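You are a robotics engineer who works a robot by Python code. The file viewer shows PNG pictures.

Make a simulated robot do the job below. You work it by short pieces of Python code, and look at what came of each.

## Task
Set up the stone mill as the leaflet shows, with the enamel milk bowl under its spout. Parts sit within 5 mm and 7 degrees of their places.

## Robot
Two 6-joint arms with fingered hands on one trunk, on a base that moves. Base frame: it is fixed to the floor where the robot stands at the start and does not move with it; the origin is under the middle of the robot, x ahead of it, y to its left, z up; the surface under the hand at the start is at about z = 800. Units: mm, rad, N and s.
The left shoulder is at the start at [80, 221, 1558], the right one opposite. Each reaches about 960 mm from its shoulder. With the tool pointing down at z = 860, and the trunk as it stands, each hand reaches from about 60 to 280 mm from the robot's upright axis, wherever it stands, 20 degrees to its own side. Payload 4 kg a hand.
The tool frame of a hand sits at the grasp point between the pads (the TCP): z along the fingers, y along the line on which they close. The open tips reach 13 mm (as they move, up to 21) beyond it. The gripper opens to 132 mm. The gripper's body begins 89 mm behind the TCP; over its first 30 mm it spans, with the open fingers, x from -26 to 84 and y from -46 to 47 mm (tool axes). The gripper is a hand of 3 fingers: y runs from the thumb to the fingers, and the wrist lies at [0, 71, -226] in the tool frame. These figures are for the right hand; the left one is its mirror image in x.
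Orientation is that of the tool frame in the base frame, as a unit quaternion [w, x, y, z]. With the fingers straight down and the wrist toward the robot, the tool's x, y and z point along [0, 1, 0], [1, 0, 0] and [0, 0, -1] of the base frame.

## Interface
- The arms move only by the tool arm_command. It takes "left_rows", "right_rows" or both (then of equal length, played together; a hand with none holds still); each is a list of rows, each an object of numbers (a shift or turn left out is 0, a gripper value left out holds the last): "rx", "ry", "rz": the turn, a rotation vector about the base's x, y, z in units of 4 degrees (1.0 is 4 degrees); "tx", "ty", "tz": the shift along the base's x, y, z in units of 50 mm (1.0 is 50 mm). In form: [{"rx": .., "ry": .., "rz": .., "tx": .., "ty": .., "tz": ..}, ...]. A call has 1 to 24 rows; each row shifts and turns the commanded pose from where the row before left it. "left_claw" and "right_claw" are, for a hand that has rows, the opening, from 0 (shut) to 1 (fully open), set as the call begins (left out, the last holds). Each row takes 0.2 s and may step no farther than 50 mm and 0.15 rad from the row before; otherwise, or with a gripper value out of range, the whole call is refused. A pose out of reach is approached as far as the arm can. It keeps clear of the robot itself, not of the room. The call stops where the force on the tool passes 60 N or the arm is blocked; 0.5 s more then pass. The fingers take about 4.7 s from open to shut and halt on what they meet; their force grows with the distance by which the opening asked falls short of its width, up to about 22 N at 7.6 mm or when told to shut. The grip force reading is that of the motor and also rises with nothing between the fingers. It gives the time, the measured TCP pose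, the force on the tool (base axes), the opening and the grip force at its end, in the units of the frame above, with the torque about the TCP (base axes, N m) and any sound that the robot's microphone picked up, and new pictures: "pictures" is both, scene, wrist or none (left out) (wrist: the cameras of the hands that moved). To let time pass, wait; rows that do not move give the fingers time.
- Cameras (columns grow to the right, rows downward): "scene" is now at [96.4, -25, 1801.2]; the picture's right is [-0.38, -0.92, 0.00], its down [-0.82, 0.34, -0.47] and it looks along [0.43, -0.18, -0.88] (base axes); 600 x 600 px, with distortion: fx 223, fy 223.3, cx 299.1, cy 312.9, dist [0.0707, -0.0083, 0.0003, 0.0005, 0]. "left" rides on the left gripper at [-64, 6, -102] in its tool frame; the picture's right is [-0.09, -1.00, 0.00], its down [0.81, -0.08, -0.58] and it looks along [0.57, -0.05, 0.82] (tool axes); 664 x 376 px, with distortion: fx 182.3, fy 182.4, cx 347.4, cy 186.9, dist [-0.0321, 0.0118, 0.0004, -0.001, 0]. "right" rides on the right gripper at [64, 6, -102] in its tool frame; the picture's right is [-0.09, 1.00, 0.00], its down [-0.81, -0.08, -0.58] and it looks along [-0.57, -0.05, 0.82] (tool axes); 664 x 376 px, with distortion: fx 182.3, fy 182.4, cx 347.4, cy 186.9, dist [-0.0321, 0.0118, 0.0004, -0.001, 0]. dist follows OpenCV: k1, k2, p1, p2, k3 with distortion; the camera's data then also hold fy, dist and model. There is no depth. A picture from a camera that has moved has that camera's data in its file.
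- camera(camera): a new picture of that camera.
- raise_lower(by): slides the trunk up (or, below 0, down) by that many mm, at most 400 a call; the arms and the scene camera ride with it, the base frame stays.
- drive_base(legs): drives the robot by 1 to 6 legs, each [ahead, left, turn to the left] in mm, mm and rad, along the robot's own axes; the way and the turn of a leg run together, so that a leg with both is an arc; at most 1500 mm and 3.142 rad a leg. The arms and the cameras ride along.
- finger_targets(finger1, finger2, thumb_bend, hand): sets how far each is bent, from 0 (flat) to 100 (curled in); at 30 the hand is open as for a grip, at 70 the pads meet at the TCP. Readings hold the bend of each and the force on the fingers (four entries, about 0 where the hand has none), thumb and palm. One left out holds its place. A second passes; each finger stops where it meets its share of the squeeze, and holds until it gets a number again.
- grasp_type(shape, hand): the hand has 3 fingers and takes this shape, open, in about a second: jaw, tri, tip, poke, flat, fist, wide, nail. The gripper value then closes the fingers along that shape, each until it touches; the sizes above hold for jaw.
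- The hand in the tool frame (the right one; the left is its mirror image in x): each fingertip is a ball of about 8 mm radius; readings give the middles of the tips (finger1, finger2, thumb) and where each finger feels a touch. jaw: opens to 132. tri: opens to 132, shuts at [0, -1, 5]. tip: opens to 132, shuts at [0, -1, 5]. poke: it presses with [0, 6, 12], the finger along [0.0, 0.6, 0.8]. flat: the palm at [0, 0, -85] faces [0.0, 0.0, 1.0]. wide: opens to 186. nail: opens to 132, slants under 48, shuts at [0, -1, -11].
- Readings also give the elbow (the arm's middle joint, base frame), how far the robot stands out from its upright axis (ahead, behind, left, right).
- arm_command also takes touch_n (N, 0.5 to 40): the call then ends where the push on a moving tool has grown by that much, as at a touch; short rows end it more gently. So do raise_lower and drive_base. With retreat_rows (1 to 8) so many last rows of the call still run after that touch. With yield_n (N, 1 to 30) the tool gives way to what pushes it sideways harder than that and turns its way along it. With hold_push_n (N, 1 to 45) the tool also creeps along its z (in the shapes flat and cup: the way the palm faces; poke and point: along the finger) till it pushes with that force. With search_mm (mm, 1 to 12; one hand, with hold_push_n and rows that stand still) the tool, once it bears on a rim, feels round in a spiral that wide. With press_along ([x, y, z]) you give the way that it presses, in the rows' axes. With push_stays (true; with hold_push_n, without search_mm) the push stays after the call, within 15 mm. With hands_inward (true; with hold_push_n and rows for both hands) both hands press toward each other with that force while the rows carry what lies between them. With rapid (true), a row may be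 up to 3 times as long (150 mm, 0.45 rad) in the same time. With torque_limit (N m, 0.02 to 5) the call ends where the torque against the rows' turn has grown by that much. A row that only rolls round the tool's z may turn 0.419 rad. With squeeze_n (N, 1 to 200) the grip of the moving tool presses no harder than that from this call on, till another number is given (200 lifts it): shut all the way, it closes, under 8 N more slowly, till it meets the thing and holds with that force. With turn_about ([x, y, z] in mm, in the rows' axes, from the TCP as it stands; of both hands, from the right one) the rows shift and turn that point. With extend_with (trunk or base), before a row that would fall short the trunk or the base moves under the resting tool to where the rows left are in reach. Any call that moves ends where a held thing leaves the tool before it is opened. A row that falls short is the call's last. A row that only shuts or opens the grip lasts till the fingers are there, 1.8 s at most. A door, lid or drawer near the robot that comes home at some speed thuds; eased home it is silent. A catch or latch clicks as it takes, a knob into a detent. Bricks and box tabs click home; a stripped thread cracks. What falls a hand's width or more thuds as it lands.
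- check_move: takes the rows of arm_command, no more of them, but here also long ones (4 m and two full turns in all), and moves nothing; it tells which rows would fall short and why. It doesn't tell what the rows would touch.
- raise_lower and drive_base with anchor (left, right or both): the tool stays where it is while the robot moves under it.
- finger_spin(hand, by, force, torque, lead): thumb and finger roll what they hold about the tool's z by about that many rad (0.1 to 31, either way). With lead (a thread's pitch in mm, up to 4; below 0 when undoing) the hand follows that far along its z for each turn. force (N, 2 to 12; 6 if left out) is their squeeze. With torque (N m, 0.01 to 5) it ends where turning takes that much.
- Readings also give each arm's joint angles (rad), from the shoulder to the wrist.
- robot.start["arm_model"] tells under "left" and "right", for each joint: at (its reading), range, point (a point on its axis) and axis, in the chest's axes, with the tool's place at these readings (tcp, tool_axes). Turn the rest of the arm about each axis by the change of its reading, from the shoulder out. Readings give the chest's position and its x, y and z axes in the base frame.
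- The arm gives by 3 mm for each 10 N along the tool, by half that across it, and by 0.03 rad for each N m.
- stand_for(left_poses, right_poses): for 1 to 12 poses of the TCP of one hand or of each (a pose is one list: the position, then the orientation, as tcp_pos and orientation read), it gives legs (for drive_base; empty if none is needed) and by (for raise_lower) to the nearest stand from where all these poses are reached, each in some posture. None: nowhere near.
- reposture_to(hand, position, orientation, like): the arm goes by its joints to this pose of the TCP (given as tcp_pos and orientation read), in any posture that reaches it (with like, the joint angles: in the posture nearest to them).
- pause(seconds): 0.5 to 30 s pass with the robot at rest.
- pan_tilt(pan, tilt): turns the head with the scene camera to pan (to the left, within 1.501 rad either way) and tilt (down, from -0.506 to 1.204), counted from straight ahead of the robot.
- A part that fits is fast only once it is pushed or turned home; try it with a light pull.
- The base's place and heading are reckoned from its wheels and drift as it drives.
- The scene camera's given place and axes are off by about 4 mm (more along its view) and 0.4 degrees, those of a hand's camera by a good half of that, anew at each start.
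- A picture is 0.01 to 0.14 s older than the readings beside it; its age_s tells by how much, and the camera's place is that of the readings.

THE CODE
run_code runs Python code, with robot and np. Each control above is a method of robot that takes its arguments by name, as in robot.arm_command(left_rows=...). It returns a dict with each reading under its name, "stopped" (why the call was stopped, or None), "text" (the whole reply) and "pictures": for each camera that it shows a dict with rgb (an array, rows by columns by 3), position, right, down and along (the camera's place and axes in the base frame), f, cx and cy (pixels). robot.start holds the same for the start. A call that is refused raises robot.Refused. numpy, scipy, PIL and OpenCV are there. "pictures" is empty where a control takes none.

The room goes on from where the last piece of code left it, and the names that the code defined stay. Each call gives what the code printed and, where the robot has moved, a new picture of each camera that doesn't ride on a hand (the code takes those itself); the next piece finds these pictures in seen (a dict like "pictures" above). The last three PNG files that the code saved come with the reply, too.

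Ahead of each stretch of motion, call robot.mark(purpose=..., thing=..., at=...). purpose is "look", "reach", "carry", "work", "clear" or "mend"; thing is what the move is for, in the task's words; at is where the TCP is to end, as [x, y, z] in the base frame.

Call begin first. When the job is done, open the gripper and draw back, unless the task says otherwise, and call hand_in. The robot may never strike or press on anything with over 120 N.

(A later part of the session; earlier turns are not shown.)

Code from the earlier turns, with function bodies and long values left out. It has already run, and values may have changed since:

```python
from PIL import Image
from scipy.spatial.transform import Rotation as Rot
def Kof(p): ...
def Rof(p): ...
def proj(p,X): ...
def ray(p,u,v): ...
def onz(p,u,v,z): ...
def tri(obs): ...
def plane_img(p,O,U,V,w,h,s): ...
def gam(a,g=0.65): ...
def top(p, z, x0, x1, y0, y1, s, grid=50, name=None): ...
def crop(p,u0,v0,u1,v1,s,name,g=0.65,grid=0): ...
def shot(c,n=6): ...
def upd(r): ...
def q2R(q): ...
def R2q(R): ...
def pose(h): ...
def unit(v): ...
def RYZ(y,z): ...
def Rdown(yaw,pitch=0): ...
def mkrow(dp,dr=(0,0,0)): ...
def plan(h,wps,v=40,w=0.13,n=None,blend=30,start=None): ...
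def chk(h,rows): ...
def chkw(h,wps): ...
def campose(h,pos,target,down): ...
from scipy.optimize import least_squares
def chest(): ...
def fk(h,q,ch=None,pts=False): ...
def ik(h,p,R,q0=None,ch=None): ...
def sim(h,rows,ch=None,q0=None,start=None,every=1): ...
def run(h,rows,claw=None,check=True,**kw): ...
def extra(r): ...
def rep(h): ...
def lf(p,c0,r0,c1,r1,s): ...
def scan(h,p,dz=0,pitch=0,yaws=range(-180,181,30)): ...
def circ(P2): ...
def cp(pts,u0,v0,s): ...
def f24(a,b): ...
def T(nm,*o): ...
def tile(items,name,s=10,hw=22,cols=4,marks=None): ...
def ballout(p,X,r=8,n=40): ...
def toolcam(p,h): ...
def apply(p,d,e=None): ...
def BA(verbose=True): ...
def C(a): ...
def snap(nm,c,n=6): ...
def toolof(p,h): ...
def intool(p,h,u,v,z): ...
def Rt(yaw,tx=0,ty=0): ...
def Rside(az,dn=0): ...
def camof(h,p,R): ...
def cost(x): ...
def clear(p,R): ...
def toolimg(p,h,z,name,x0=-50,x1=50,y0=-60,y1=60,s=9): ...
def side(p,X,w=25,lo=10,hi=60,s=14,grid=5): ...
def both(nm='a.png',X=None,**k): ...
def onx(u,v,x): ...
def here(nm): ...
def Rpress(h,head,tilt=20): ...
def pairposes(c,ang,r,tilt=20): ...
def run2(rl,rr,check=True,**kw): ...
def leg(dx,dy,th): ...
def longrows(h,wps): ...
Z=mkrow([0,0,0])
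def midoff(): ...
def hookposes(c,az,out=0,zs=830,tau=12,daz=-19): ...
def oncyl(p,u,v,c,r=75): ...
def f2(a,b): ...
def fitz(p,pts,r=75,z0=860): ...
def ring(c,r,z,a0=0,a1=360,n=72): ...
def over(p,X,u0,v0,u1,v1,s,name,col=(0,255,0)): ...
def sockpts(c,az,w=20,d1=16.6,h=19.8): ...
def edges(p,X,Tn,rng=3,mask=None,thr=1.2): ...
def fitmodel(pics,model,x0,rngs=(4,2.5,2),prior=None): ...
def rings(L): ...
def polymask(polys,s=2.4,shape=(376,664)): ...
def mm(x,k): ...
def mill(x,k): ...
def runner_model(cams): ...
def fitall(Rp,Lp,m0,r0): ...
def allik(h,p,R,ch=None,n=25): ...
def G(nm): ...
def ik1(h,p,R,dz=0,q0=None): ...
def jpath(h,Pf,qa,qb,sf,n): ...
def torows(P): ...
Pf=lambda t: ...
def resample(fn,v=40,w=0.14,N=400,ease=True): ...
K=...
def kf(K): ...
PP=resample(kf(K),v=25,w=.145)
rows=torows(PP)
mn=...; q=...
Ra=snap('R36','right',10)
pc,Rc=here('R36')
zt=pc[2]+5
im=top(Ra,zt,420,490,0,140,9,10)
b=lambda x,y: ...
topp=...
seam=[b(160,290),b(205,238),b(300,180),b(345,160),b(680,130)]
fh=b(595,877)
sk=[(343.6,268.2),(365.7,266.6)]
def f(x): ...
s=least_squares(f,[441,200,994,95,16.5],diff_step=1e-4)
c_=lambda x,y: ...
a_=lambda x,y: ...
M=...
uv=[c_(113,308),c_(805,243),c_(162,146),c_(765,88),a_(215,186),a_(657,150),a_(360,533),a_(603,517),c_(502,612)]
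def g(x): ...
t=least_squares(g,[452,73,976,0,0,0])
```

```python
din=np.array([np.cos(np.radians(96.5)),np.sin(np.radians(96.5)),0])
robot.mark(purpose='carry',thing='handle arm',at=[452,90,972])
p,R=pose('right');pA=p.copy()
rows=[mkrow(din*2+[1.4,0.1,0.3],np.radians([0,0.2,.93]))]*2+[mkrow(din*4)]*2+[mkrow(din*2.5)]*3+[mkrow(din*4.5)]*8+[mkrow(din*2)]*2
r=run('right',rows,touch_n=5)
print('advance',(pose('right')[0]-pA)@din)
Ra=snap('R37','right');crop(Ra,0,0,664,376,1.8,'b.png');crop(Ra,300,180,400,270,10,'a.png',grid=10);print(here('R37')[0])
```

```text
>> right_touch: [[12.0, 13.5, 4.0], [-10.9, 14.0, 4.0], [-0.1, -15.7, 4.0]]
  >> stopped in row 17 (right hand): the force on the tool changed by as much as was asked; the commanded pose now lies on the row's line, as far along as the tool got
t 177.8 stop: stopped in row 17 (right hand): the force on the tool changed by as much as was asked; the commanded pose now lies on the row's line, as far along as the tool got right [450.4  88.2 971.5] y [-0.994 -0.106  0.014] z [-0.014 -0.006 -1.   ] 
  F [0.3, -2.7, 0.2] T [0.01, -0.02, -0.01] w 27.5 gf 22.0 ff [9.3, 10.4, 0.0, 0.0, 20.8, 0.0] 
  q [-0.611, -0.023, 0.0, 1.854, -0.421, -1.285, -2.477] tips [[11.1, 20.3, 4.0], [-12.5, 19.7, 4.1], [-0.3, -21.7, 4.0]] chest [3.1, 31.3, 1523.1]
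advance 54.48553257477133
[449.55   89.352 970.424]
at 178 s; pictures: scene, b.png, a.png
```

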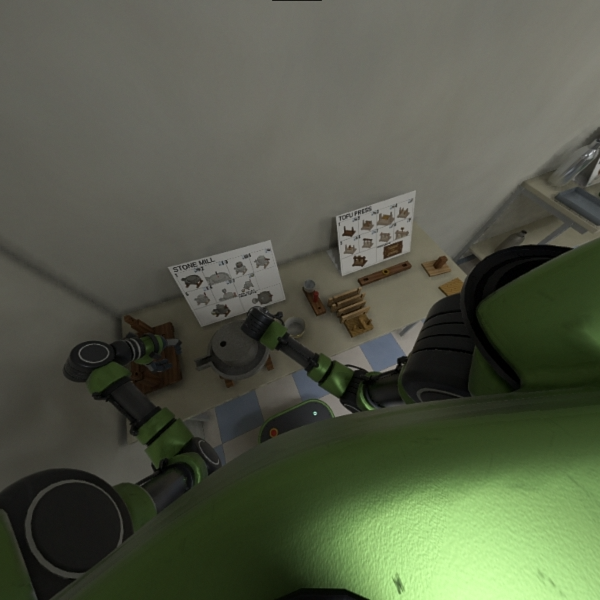

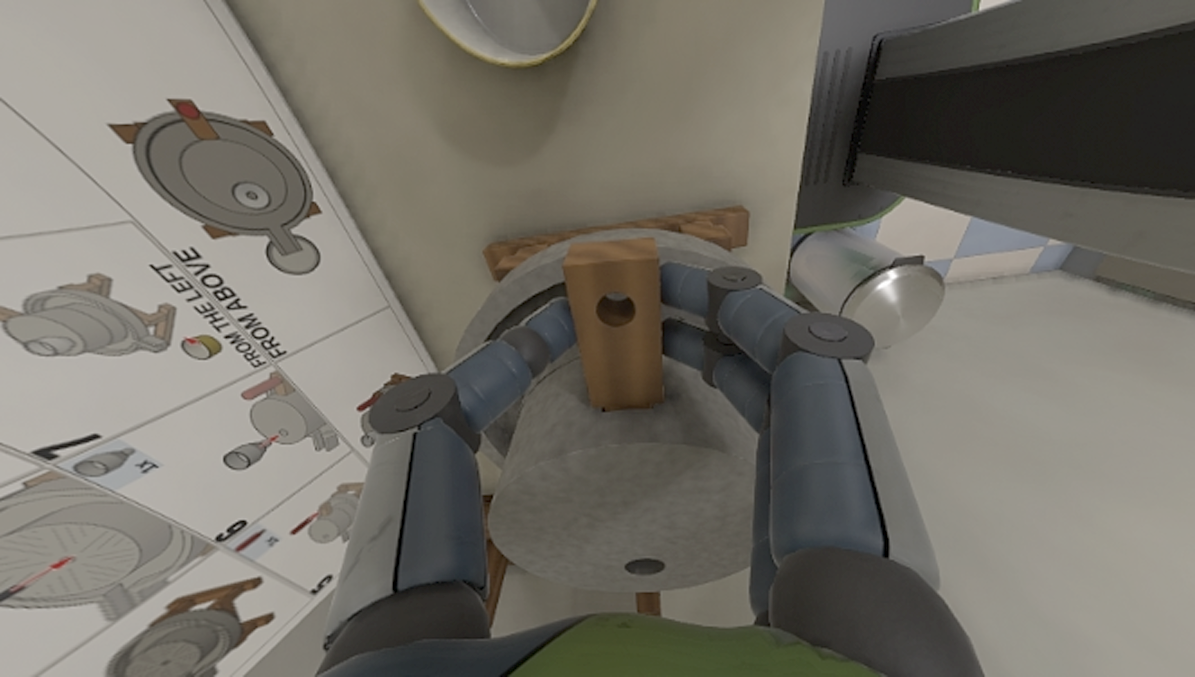

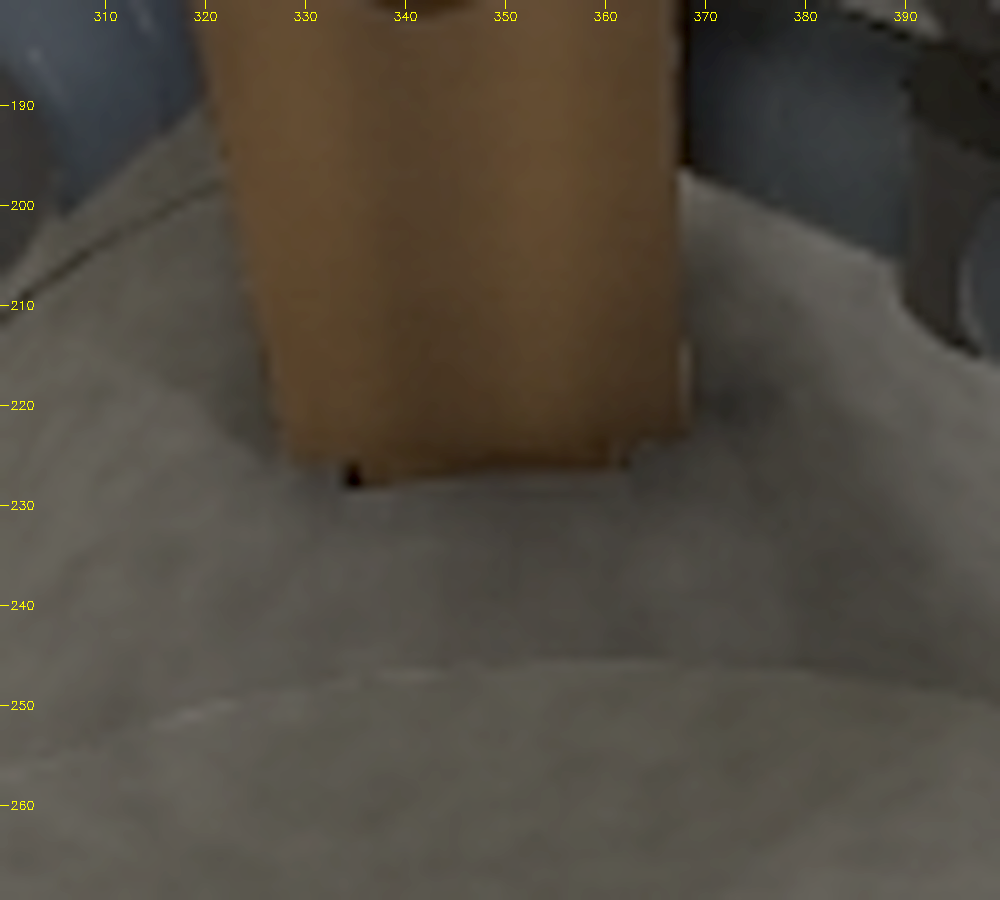

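```python
robot.mark(purpose='work',thing='handle arm',at=[450,90,971.5])
r=run('right',[mkrow(din*0.8)]*6,touch_n=11)
print('advance',(pose('right')[0]-pA)@din)
Ra=snap('R38','right');crop(Ra,300,180,400,270,10,'a.png',grid=10);print(here('R38')[0])
top(Ra,820,310,610,40,180,3.6,20,'b.png');
La=snap('L23','left');top(La,915,340,520,270,410,6,10,'c.png');
```

```text
>> right_touch: [[11.5, 14.3, 3.7], [-11.1, 13.9, 3.4], [-0.5, -16.0, 3.2]]
t 179.2 stop: None right [450.6  88.7 971.6] y [-0.994 -0.11   0.014] z [-0.014 -0.006 -1.   ] 
  F [1.3, -10.7, -0.7] T [-0.08, -0.01, -0.03] w 27.5 gf 21.9 ff [9.4, 10.3, 0.1, 0.0, 20.4, 0.0] 
  q [-0.613, -0.017, 0.0, 1.848, -0.419, -1.283, -2.48] tips [[11.1, 20.3, 4.0], [-12.5, 19.7, 4.1], [-0.3, -21.7, 4.0]] chest [3.0, 29.9, 1523.2]
advance 54.95967785985603
[450.893  91.102 971.224]
at 179 s; pictures: scene, a.png, b.png, c.png
```

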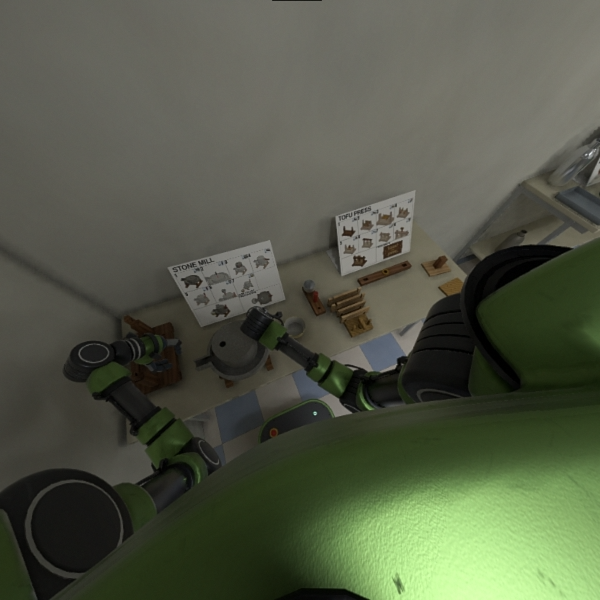

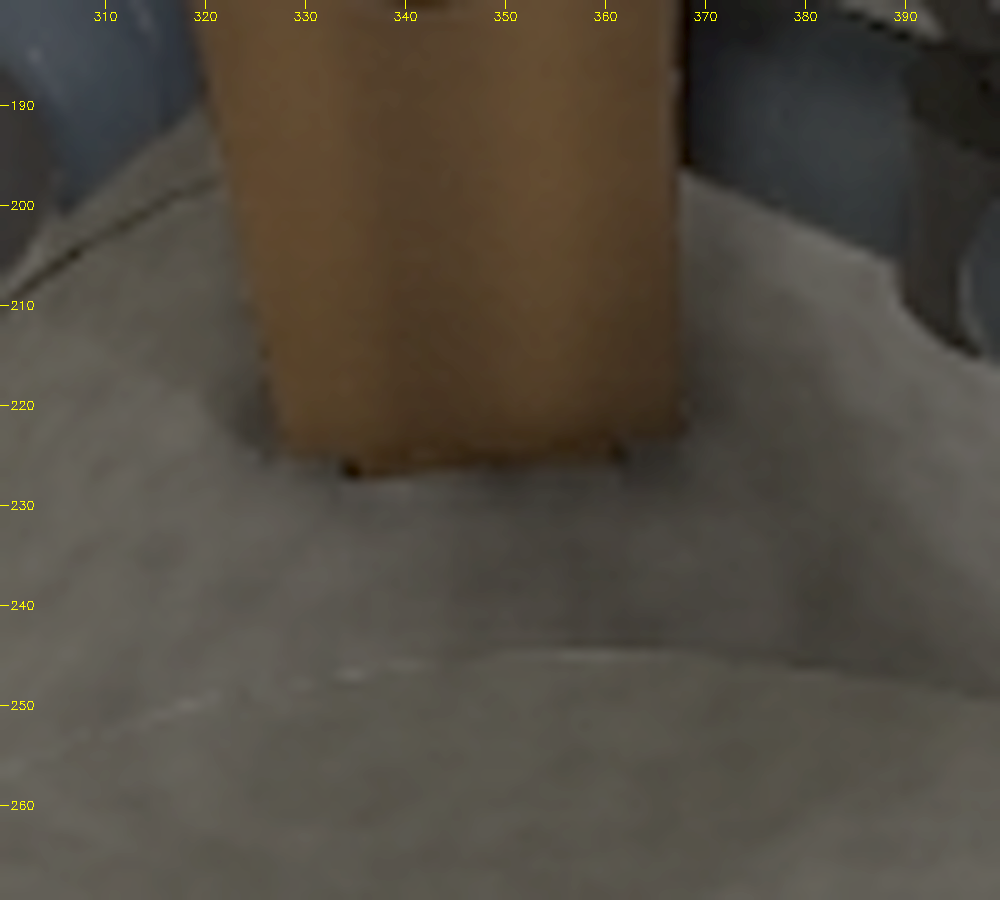

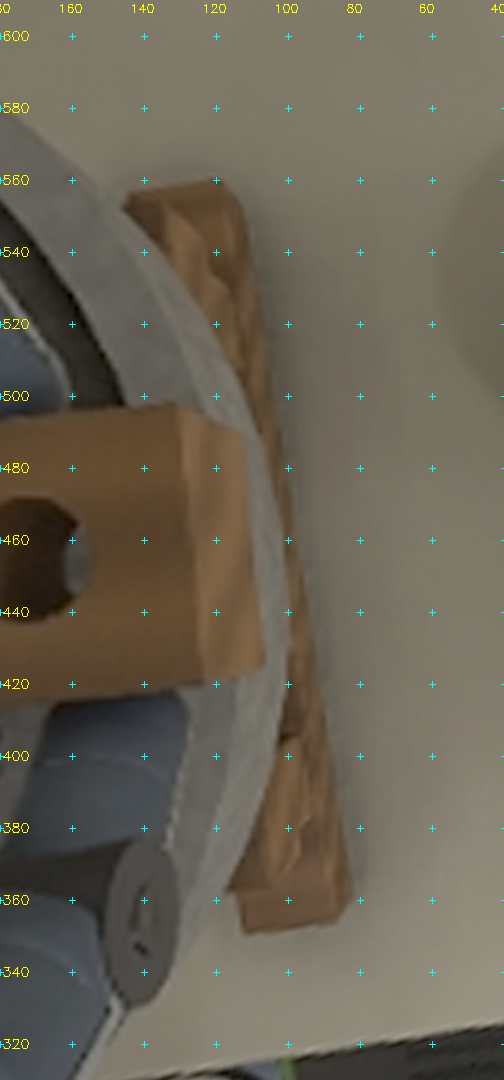

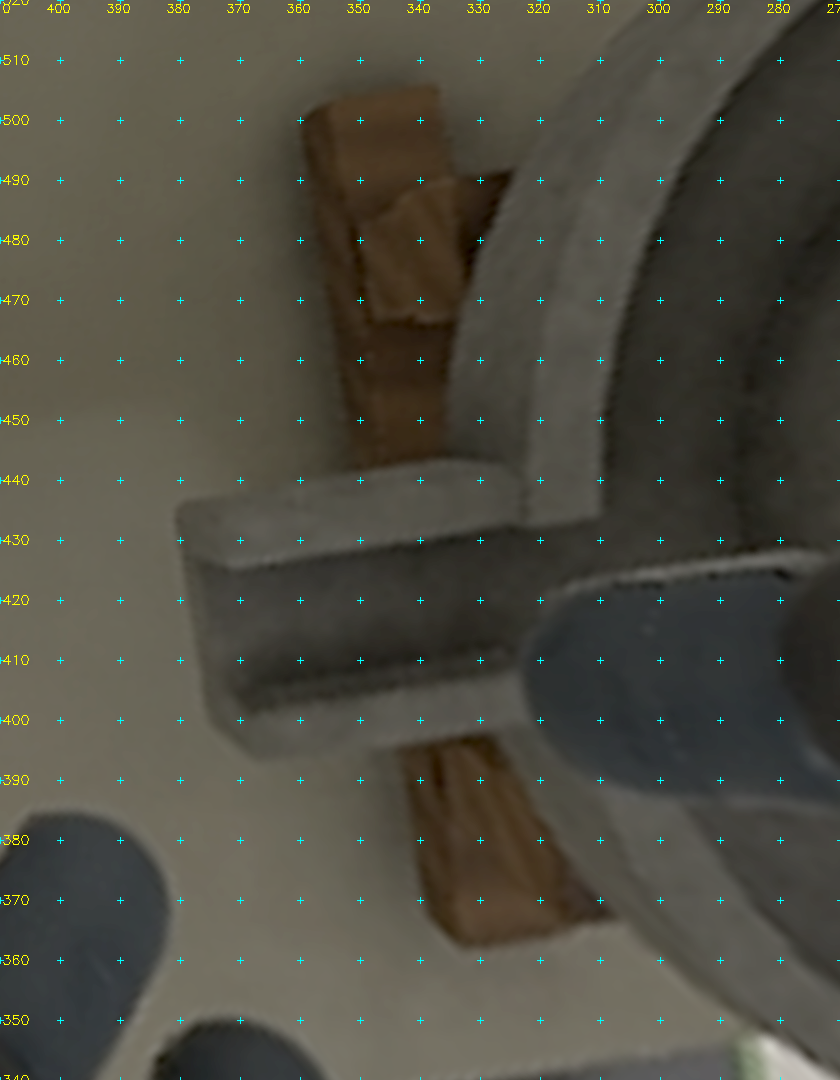

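```python
robot.mark(purpose='work',thing='handle arm',at=[456,89,971.5])
r=run('right',[mkrow(-din*0.7,np.radians([0,0,0.9]))]*4,turn_about=[float(x) for x in din*113.5])
Ra=snap('R39','right',10);crop(Ra,300,180,400,270,10,'a.png',grid=10);print(here('R39')[0])
top(Ra,824,330,580,60,160,4,10,'b.png');
Image.fromarray(np.vstack([top(Ra,976.5,420,490,50,290,5,10),top(Ra,994.7,355,525,50,290,5,10)])).save('c.png')
```

```text
>> right_touch: [[12.4, 15.4, 4.6], [-10.7, 15.0, 3.8], [-0.2, -14.8, 3.3]]
t 180.4 stop: None right [455.1  90.6 972. ] y [-0.985 -0.17   0.011] z [-0.009 -0.011 -1.   ] 
  F [-4.1, -3.6, -0.8] T [0.01, -0.03, -0.15] w 27.2 gf 22.2 ff [11.6, 11.7, 0.0, 0.1, 19.0, 0.1] 
  q [-0.595, -0.012, 0.0, 1.841, -0.382, -1.253, -2.552] tips [[11.1, 20.3, 4.0], [-12.2, 20.3, 4.0], [-0.3, -21.1, 3.1]] chest [1.7, 31.4, 1523.7]
[457.872  91.438 970.955]
at 180 s; pictures: scene, a.png, b.png, c.png
```

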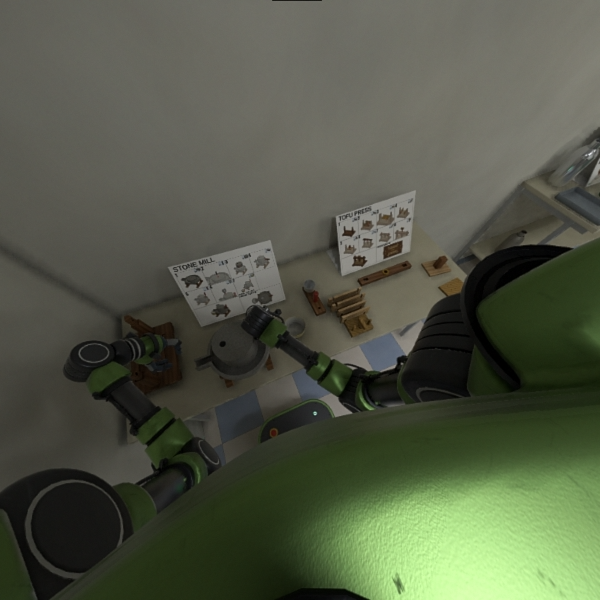

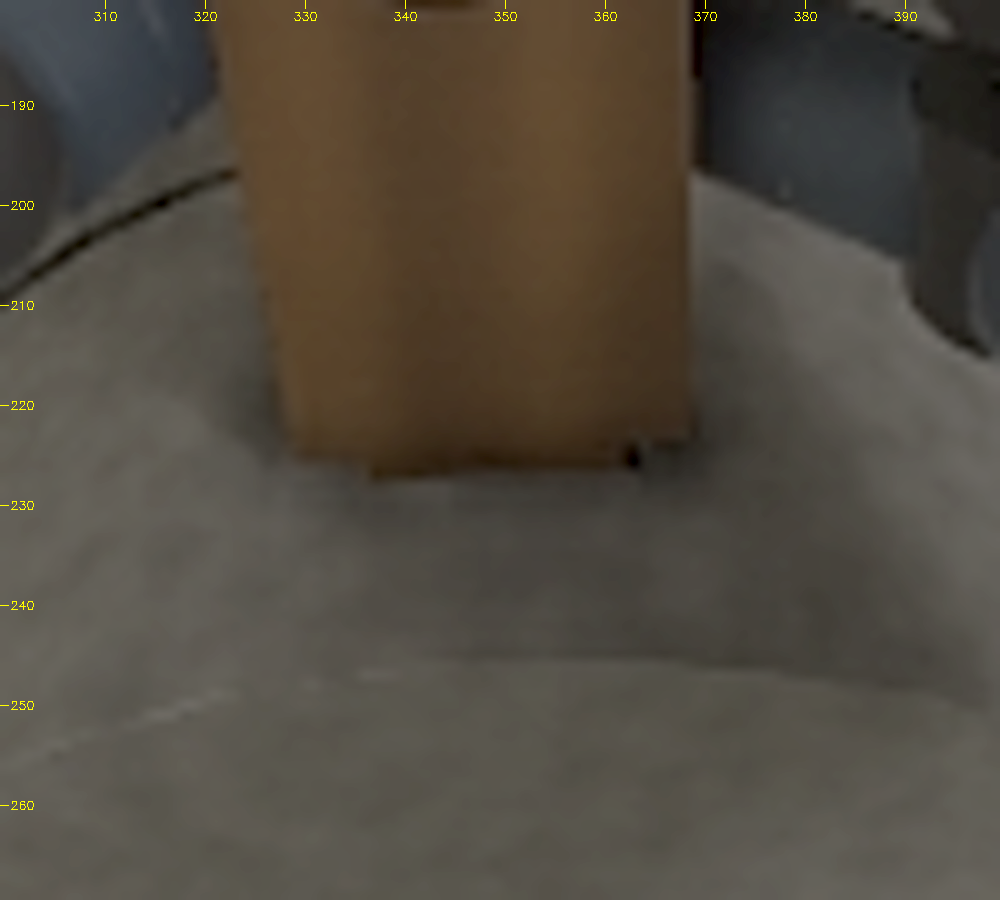

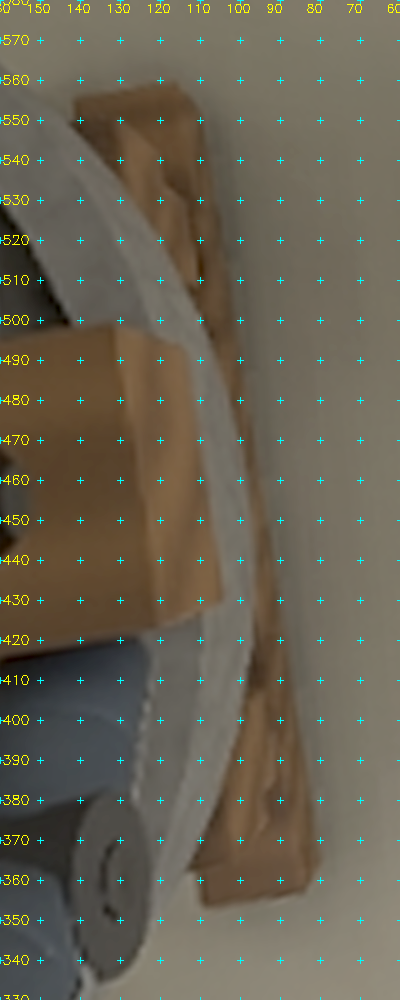

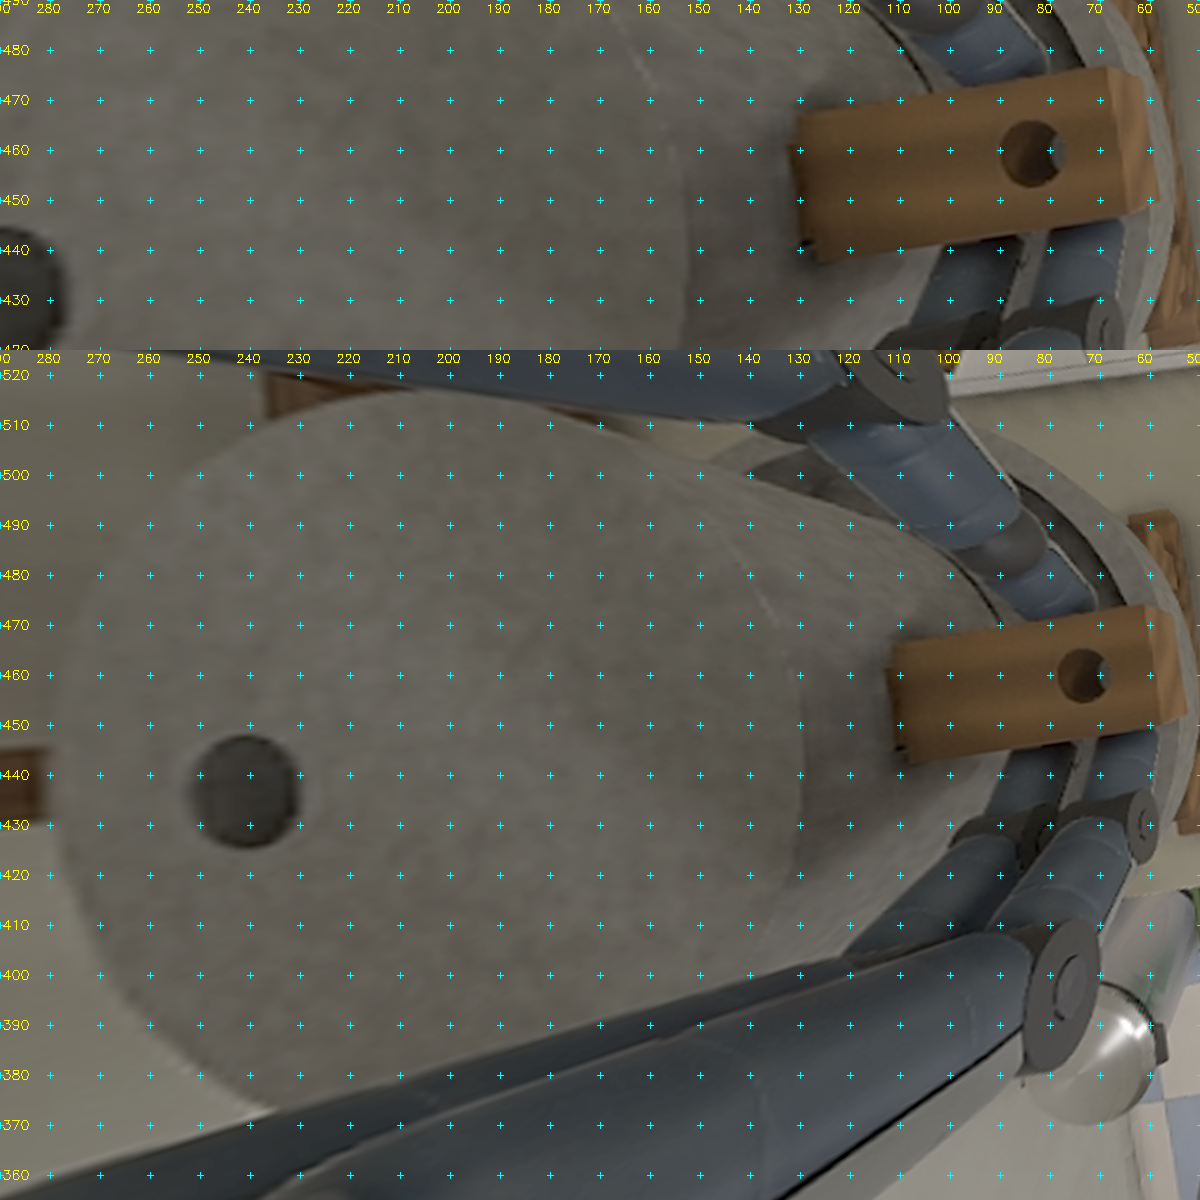

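```python
robot.mark(purpose='clear',thing='handle arm',at=[458,85,1005])
p,R=pose('right');Rg=Rt(145,0,0)
r=run('right',[Z,mkrow([-1.5,-1.5,0]),Z,mkrow([0,0,6]),mkrow([0,-1,14])],claw=0.35)
Ra=snap('R40','right',10);print(here('R40')[0])
Image.fromarray(np.vstack([top(Ra,976.5,420,490,50,290,5,10),top(Ra,994.7,355,525,50,290,5,10)])).save('c.png')
robot.mark(purpose='reach',thing='red grip',at=[627,-172,925])
r=run('right',plan('right',[([485,35,1000],Rt(180)),([612,-150,960],Rt(148)),([627,-172,925],Rg)],v=40))
Ra=snap('R41','right',10);crop(Ra,0,0,664,376,1.8,'b.png');print(here('R41')[0])
top(Ra,893,560,740,-240,-100,6,10,'a.png');
```

```text
t 183.8 stop: None right [456.9  88.9 992.5] y [-0.985 -0.173  0.009] z [-0.008 -0.004 -1.   ] 
  F [0.9, -0.3, 0.5] T [0.01, 0.03, -0.05] w 46.8 gf 0.0 ff [0.0, 0.1, 0.0, 0.0, 0.1, 0.0] 
  q [-0.59, -0.007, 0.0, 1.897, -0.368, -1.302, -2.578] tips [[11.8, 30.6, 4.7], [-12.2, 31.1, 4.9], [0.2, -31.6, 3.9]] chest [3.4, 31.9, 1523.6]
[456.278  90.55  990.88 ]
t 186.6 stop: None right [ 627.7 -174.   923.8] y [-0.819  0.573  0.002] z [-0.001  0.002 -1.   ] 
  F [-0.2, -0.4, -0.1] T [-0.01, -0.02, 0.03] w 46.8 gf 0.1 ff [0.0, 0.0, 0.0, 0.1, 0.0, 0.0] 
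  q [0.066, 0.197, 0.0, 1.449, -0.475, -1.122, -2.346] tips [[11.8, 30.6, 4.7], [-12.2, 31.1, 4.9], [0.2, -31.6, 3.9]] chest [3.4, 31.6, 1524.0]
[ 628.    -173.498  922.639]
at 187 s; pictures: scene, c.png, b.png, a.png
```

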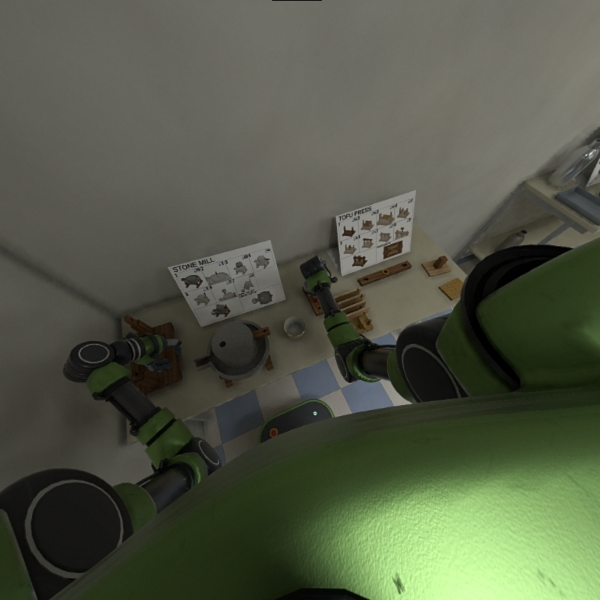

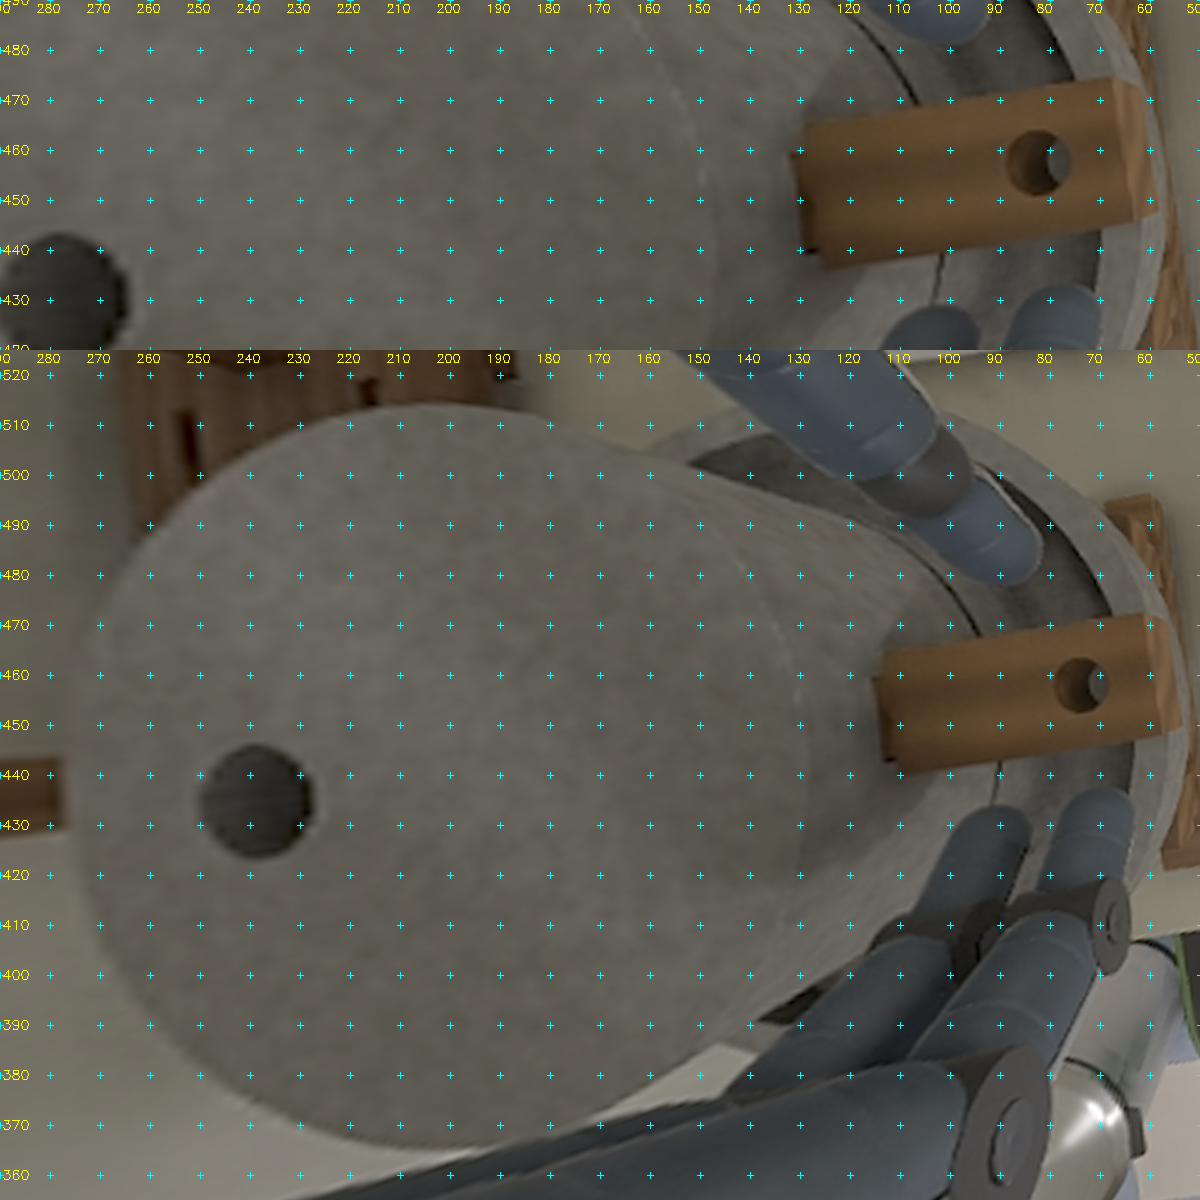

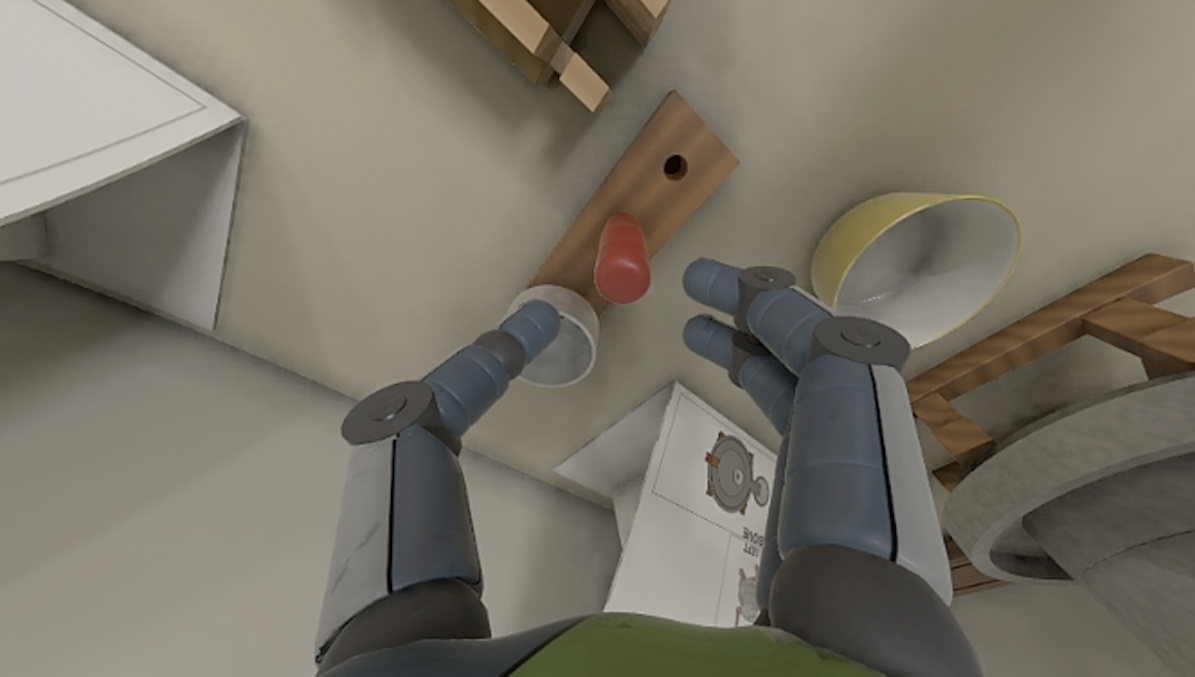

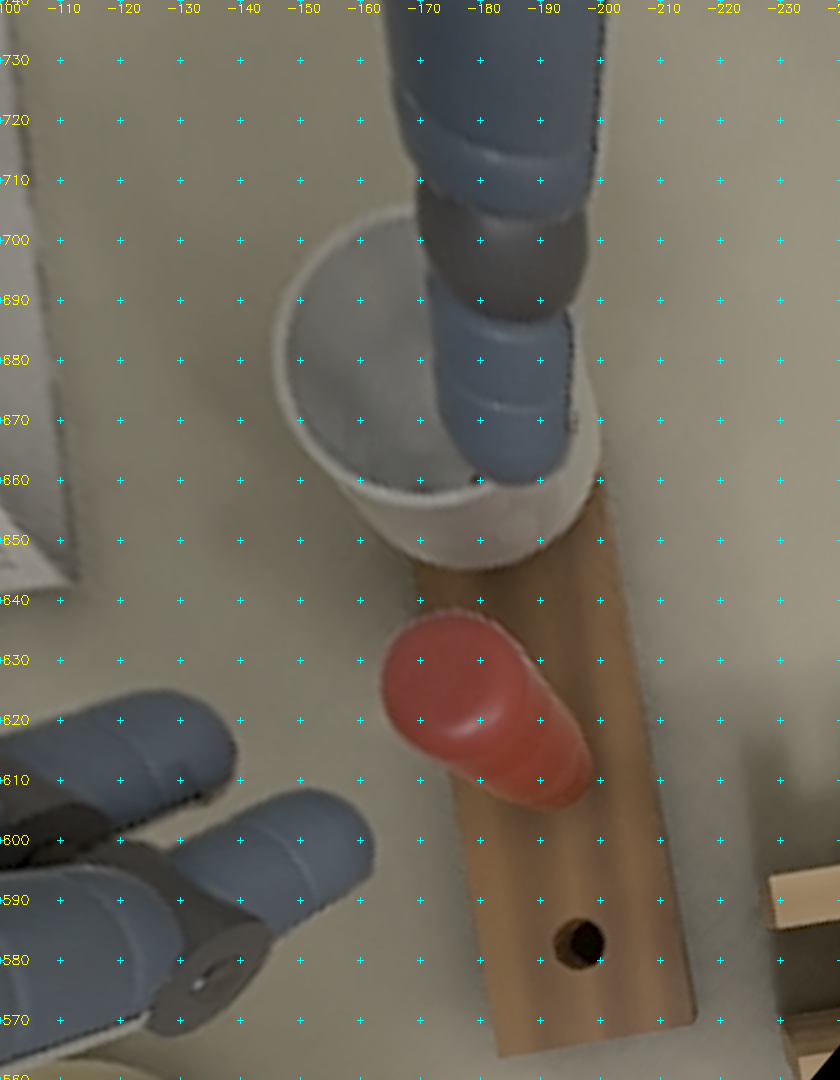

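```python
top(Ra,827,580,720,-220,-110,8,10,'a.png');
Image.fromarray(side(Ra,np.array([627,-174.5,827.]),w=25,lo=10,hi=80,s=11)).save('b.png')
crop(G('R38'),100,195,200,280,10,'c.png')
```

```text
right dir [ 0.754 -0.657  0.   ] view [0.657 0.754 0.   ]
at 187 s; pictures: a.png, b.png, c.png
```

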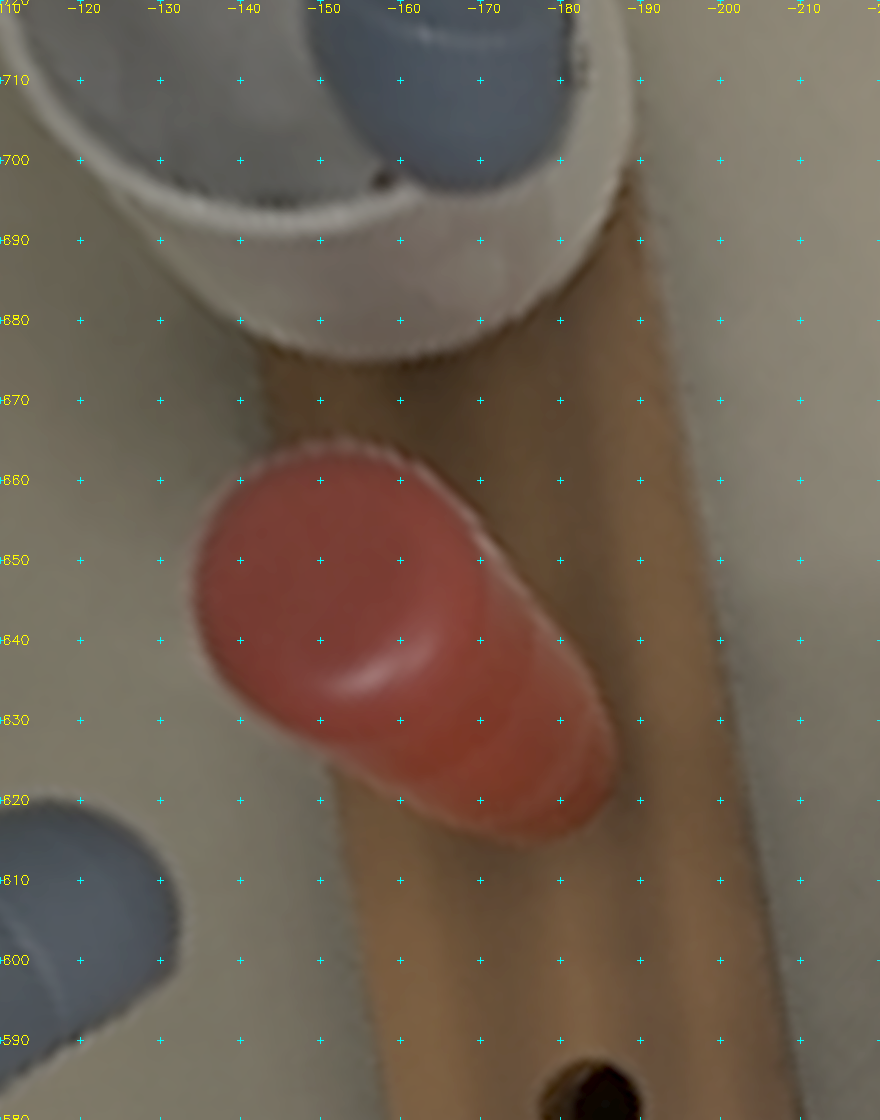

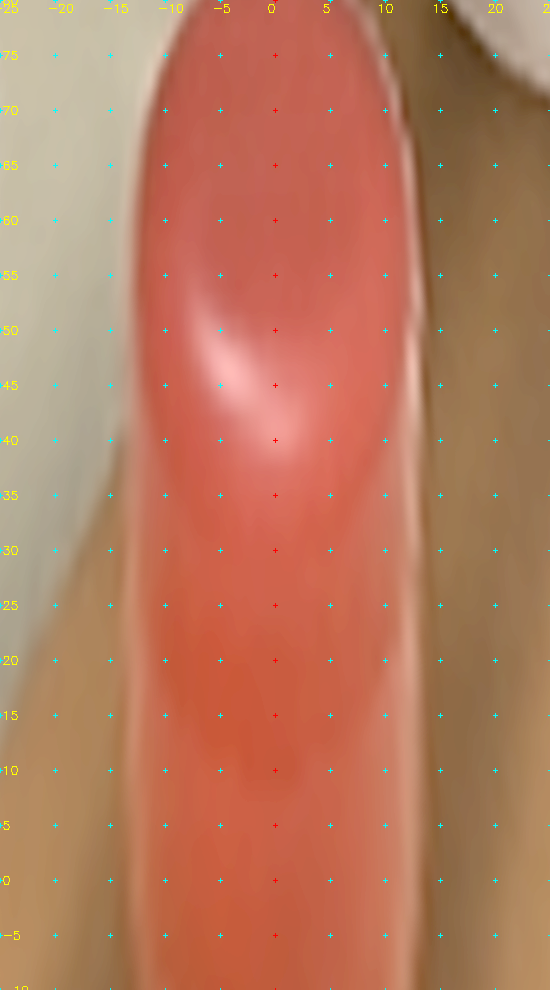

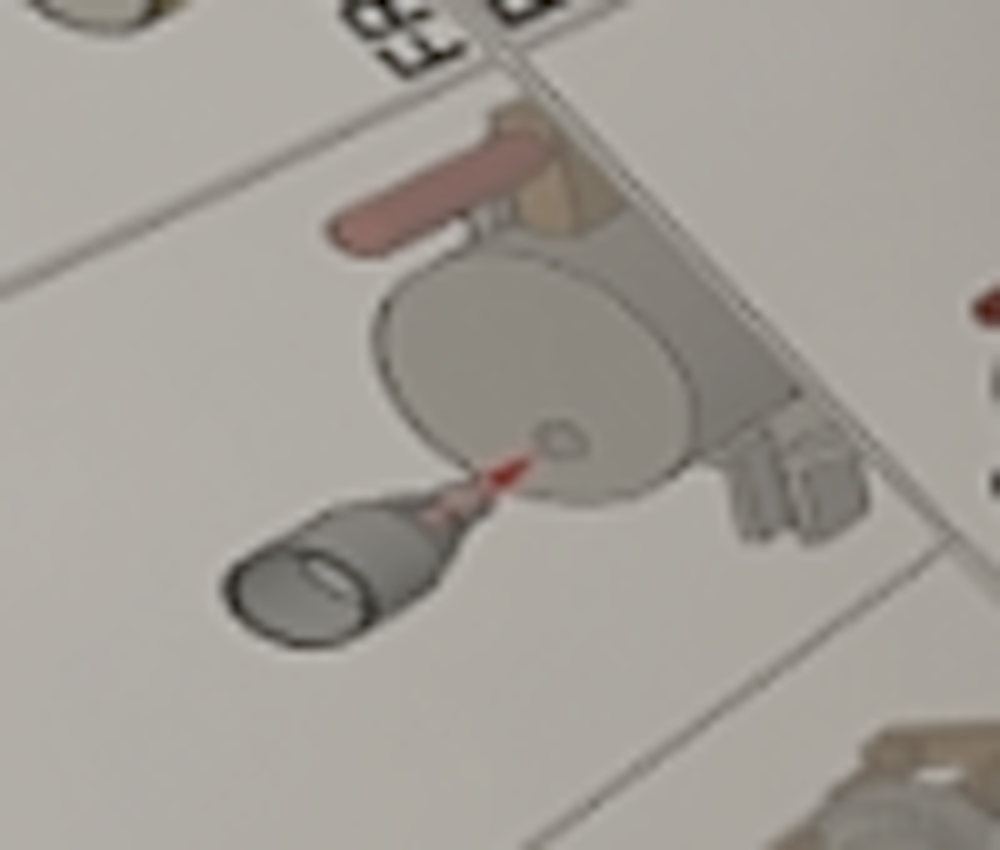

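```python
robot.mark(purpose='reach',thing='red grip',at=[628,-176,873])
r=run('right',[mkrow([0,-1,-8]),mkrow([0,-1.8,-18]),mkrow([0,0,-17]),mkrow([0,0,-7])],claw=0.28)
Ra=snap('R42','right',10);print(here('R42')[0])
a=side(Ra,np.array([626.5,-175.3,827.]),w=25,lo=40,hi=80,s=8)
r=run('right',[Z],claw=0,squeeze_n=12)
Ra=snap('R43','right',10);b_=side(Ra,np.array([626.5,-175.3,827.]),w=25,lo=40,hi=80,s=8);Image.fromarray(np.hstack([a,b_])).save('a.png');crop(Ra,230,60,470,260,4.5,'b.png',grid=20)
```

```text
t 187.9 stop: None right [ 625.2 -174.9  874.3] y [-0.819  0.573  0.002] z [-0.001  0.002 -1.   ] 
  F [-0.1, 0.3, 0.1] T [0.01, 0.0, -0.03] w 36.7 gf 0.1 ff [0.0, 0.0, 0.0, 0.0, 0.1, 0.0] 
  q [0.068, 0.209, 0.0, 1.288, -0.513, -0.99, -2.267] tips [[12.0, 26.4, 4.5], [-12.4, 25.4, 4.8], [-0.2, -26.4, 3.9]] chest [3.4, 31.6, 1524.0]
[ 627.953 -173.263  874.717]
right dir [ 0.751 -0.66   0.   ] view [0.66  0.751 0.   ]
  >> left_mean force: [-0.05, 0.14, -0.1]
  >> right_mean force: [-0.09, -0.37, -0.03]
  >> right_touch: [[7.8, 9.5, 4.8], [-8.0, 8.2, 5.2], [0.8, -12.1, 3.6]]
t 190.2 stop: None right [ 624.9 -175.   874.2] y [-0.819  0.573  0.002] z [-0.001  0.002 -1.   ] 
  F [0.1, -0.6, -0.6] T [0.02, 0.04, -0.01] w 18.4 gf 9.3 ff [4.3, 3.4, 0.0, 0.0, 7.6, 0.0] 
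  q [0.068, 0.209, 0.0, 1.29, -0.513, -0.99, -2.267] tips [[11.8, 14.6, 5.0], [-11.9, 13.2, 5.0], [-0.1, -17.7, 3.4]] chest [3.4, 31.6, 1524.0]
right dir [ 0.749 -0.662  0.   ] view [0.662 0.749 0.   ]
at 190 s; pictures: scene, a.png, b.png
```

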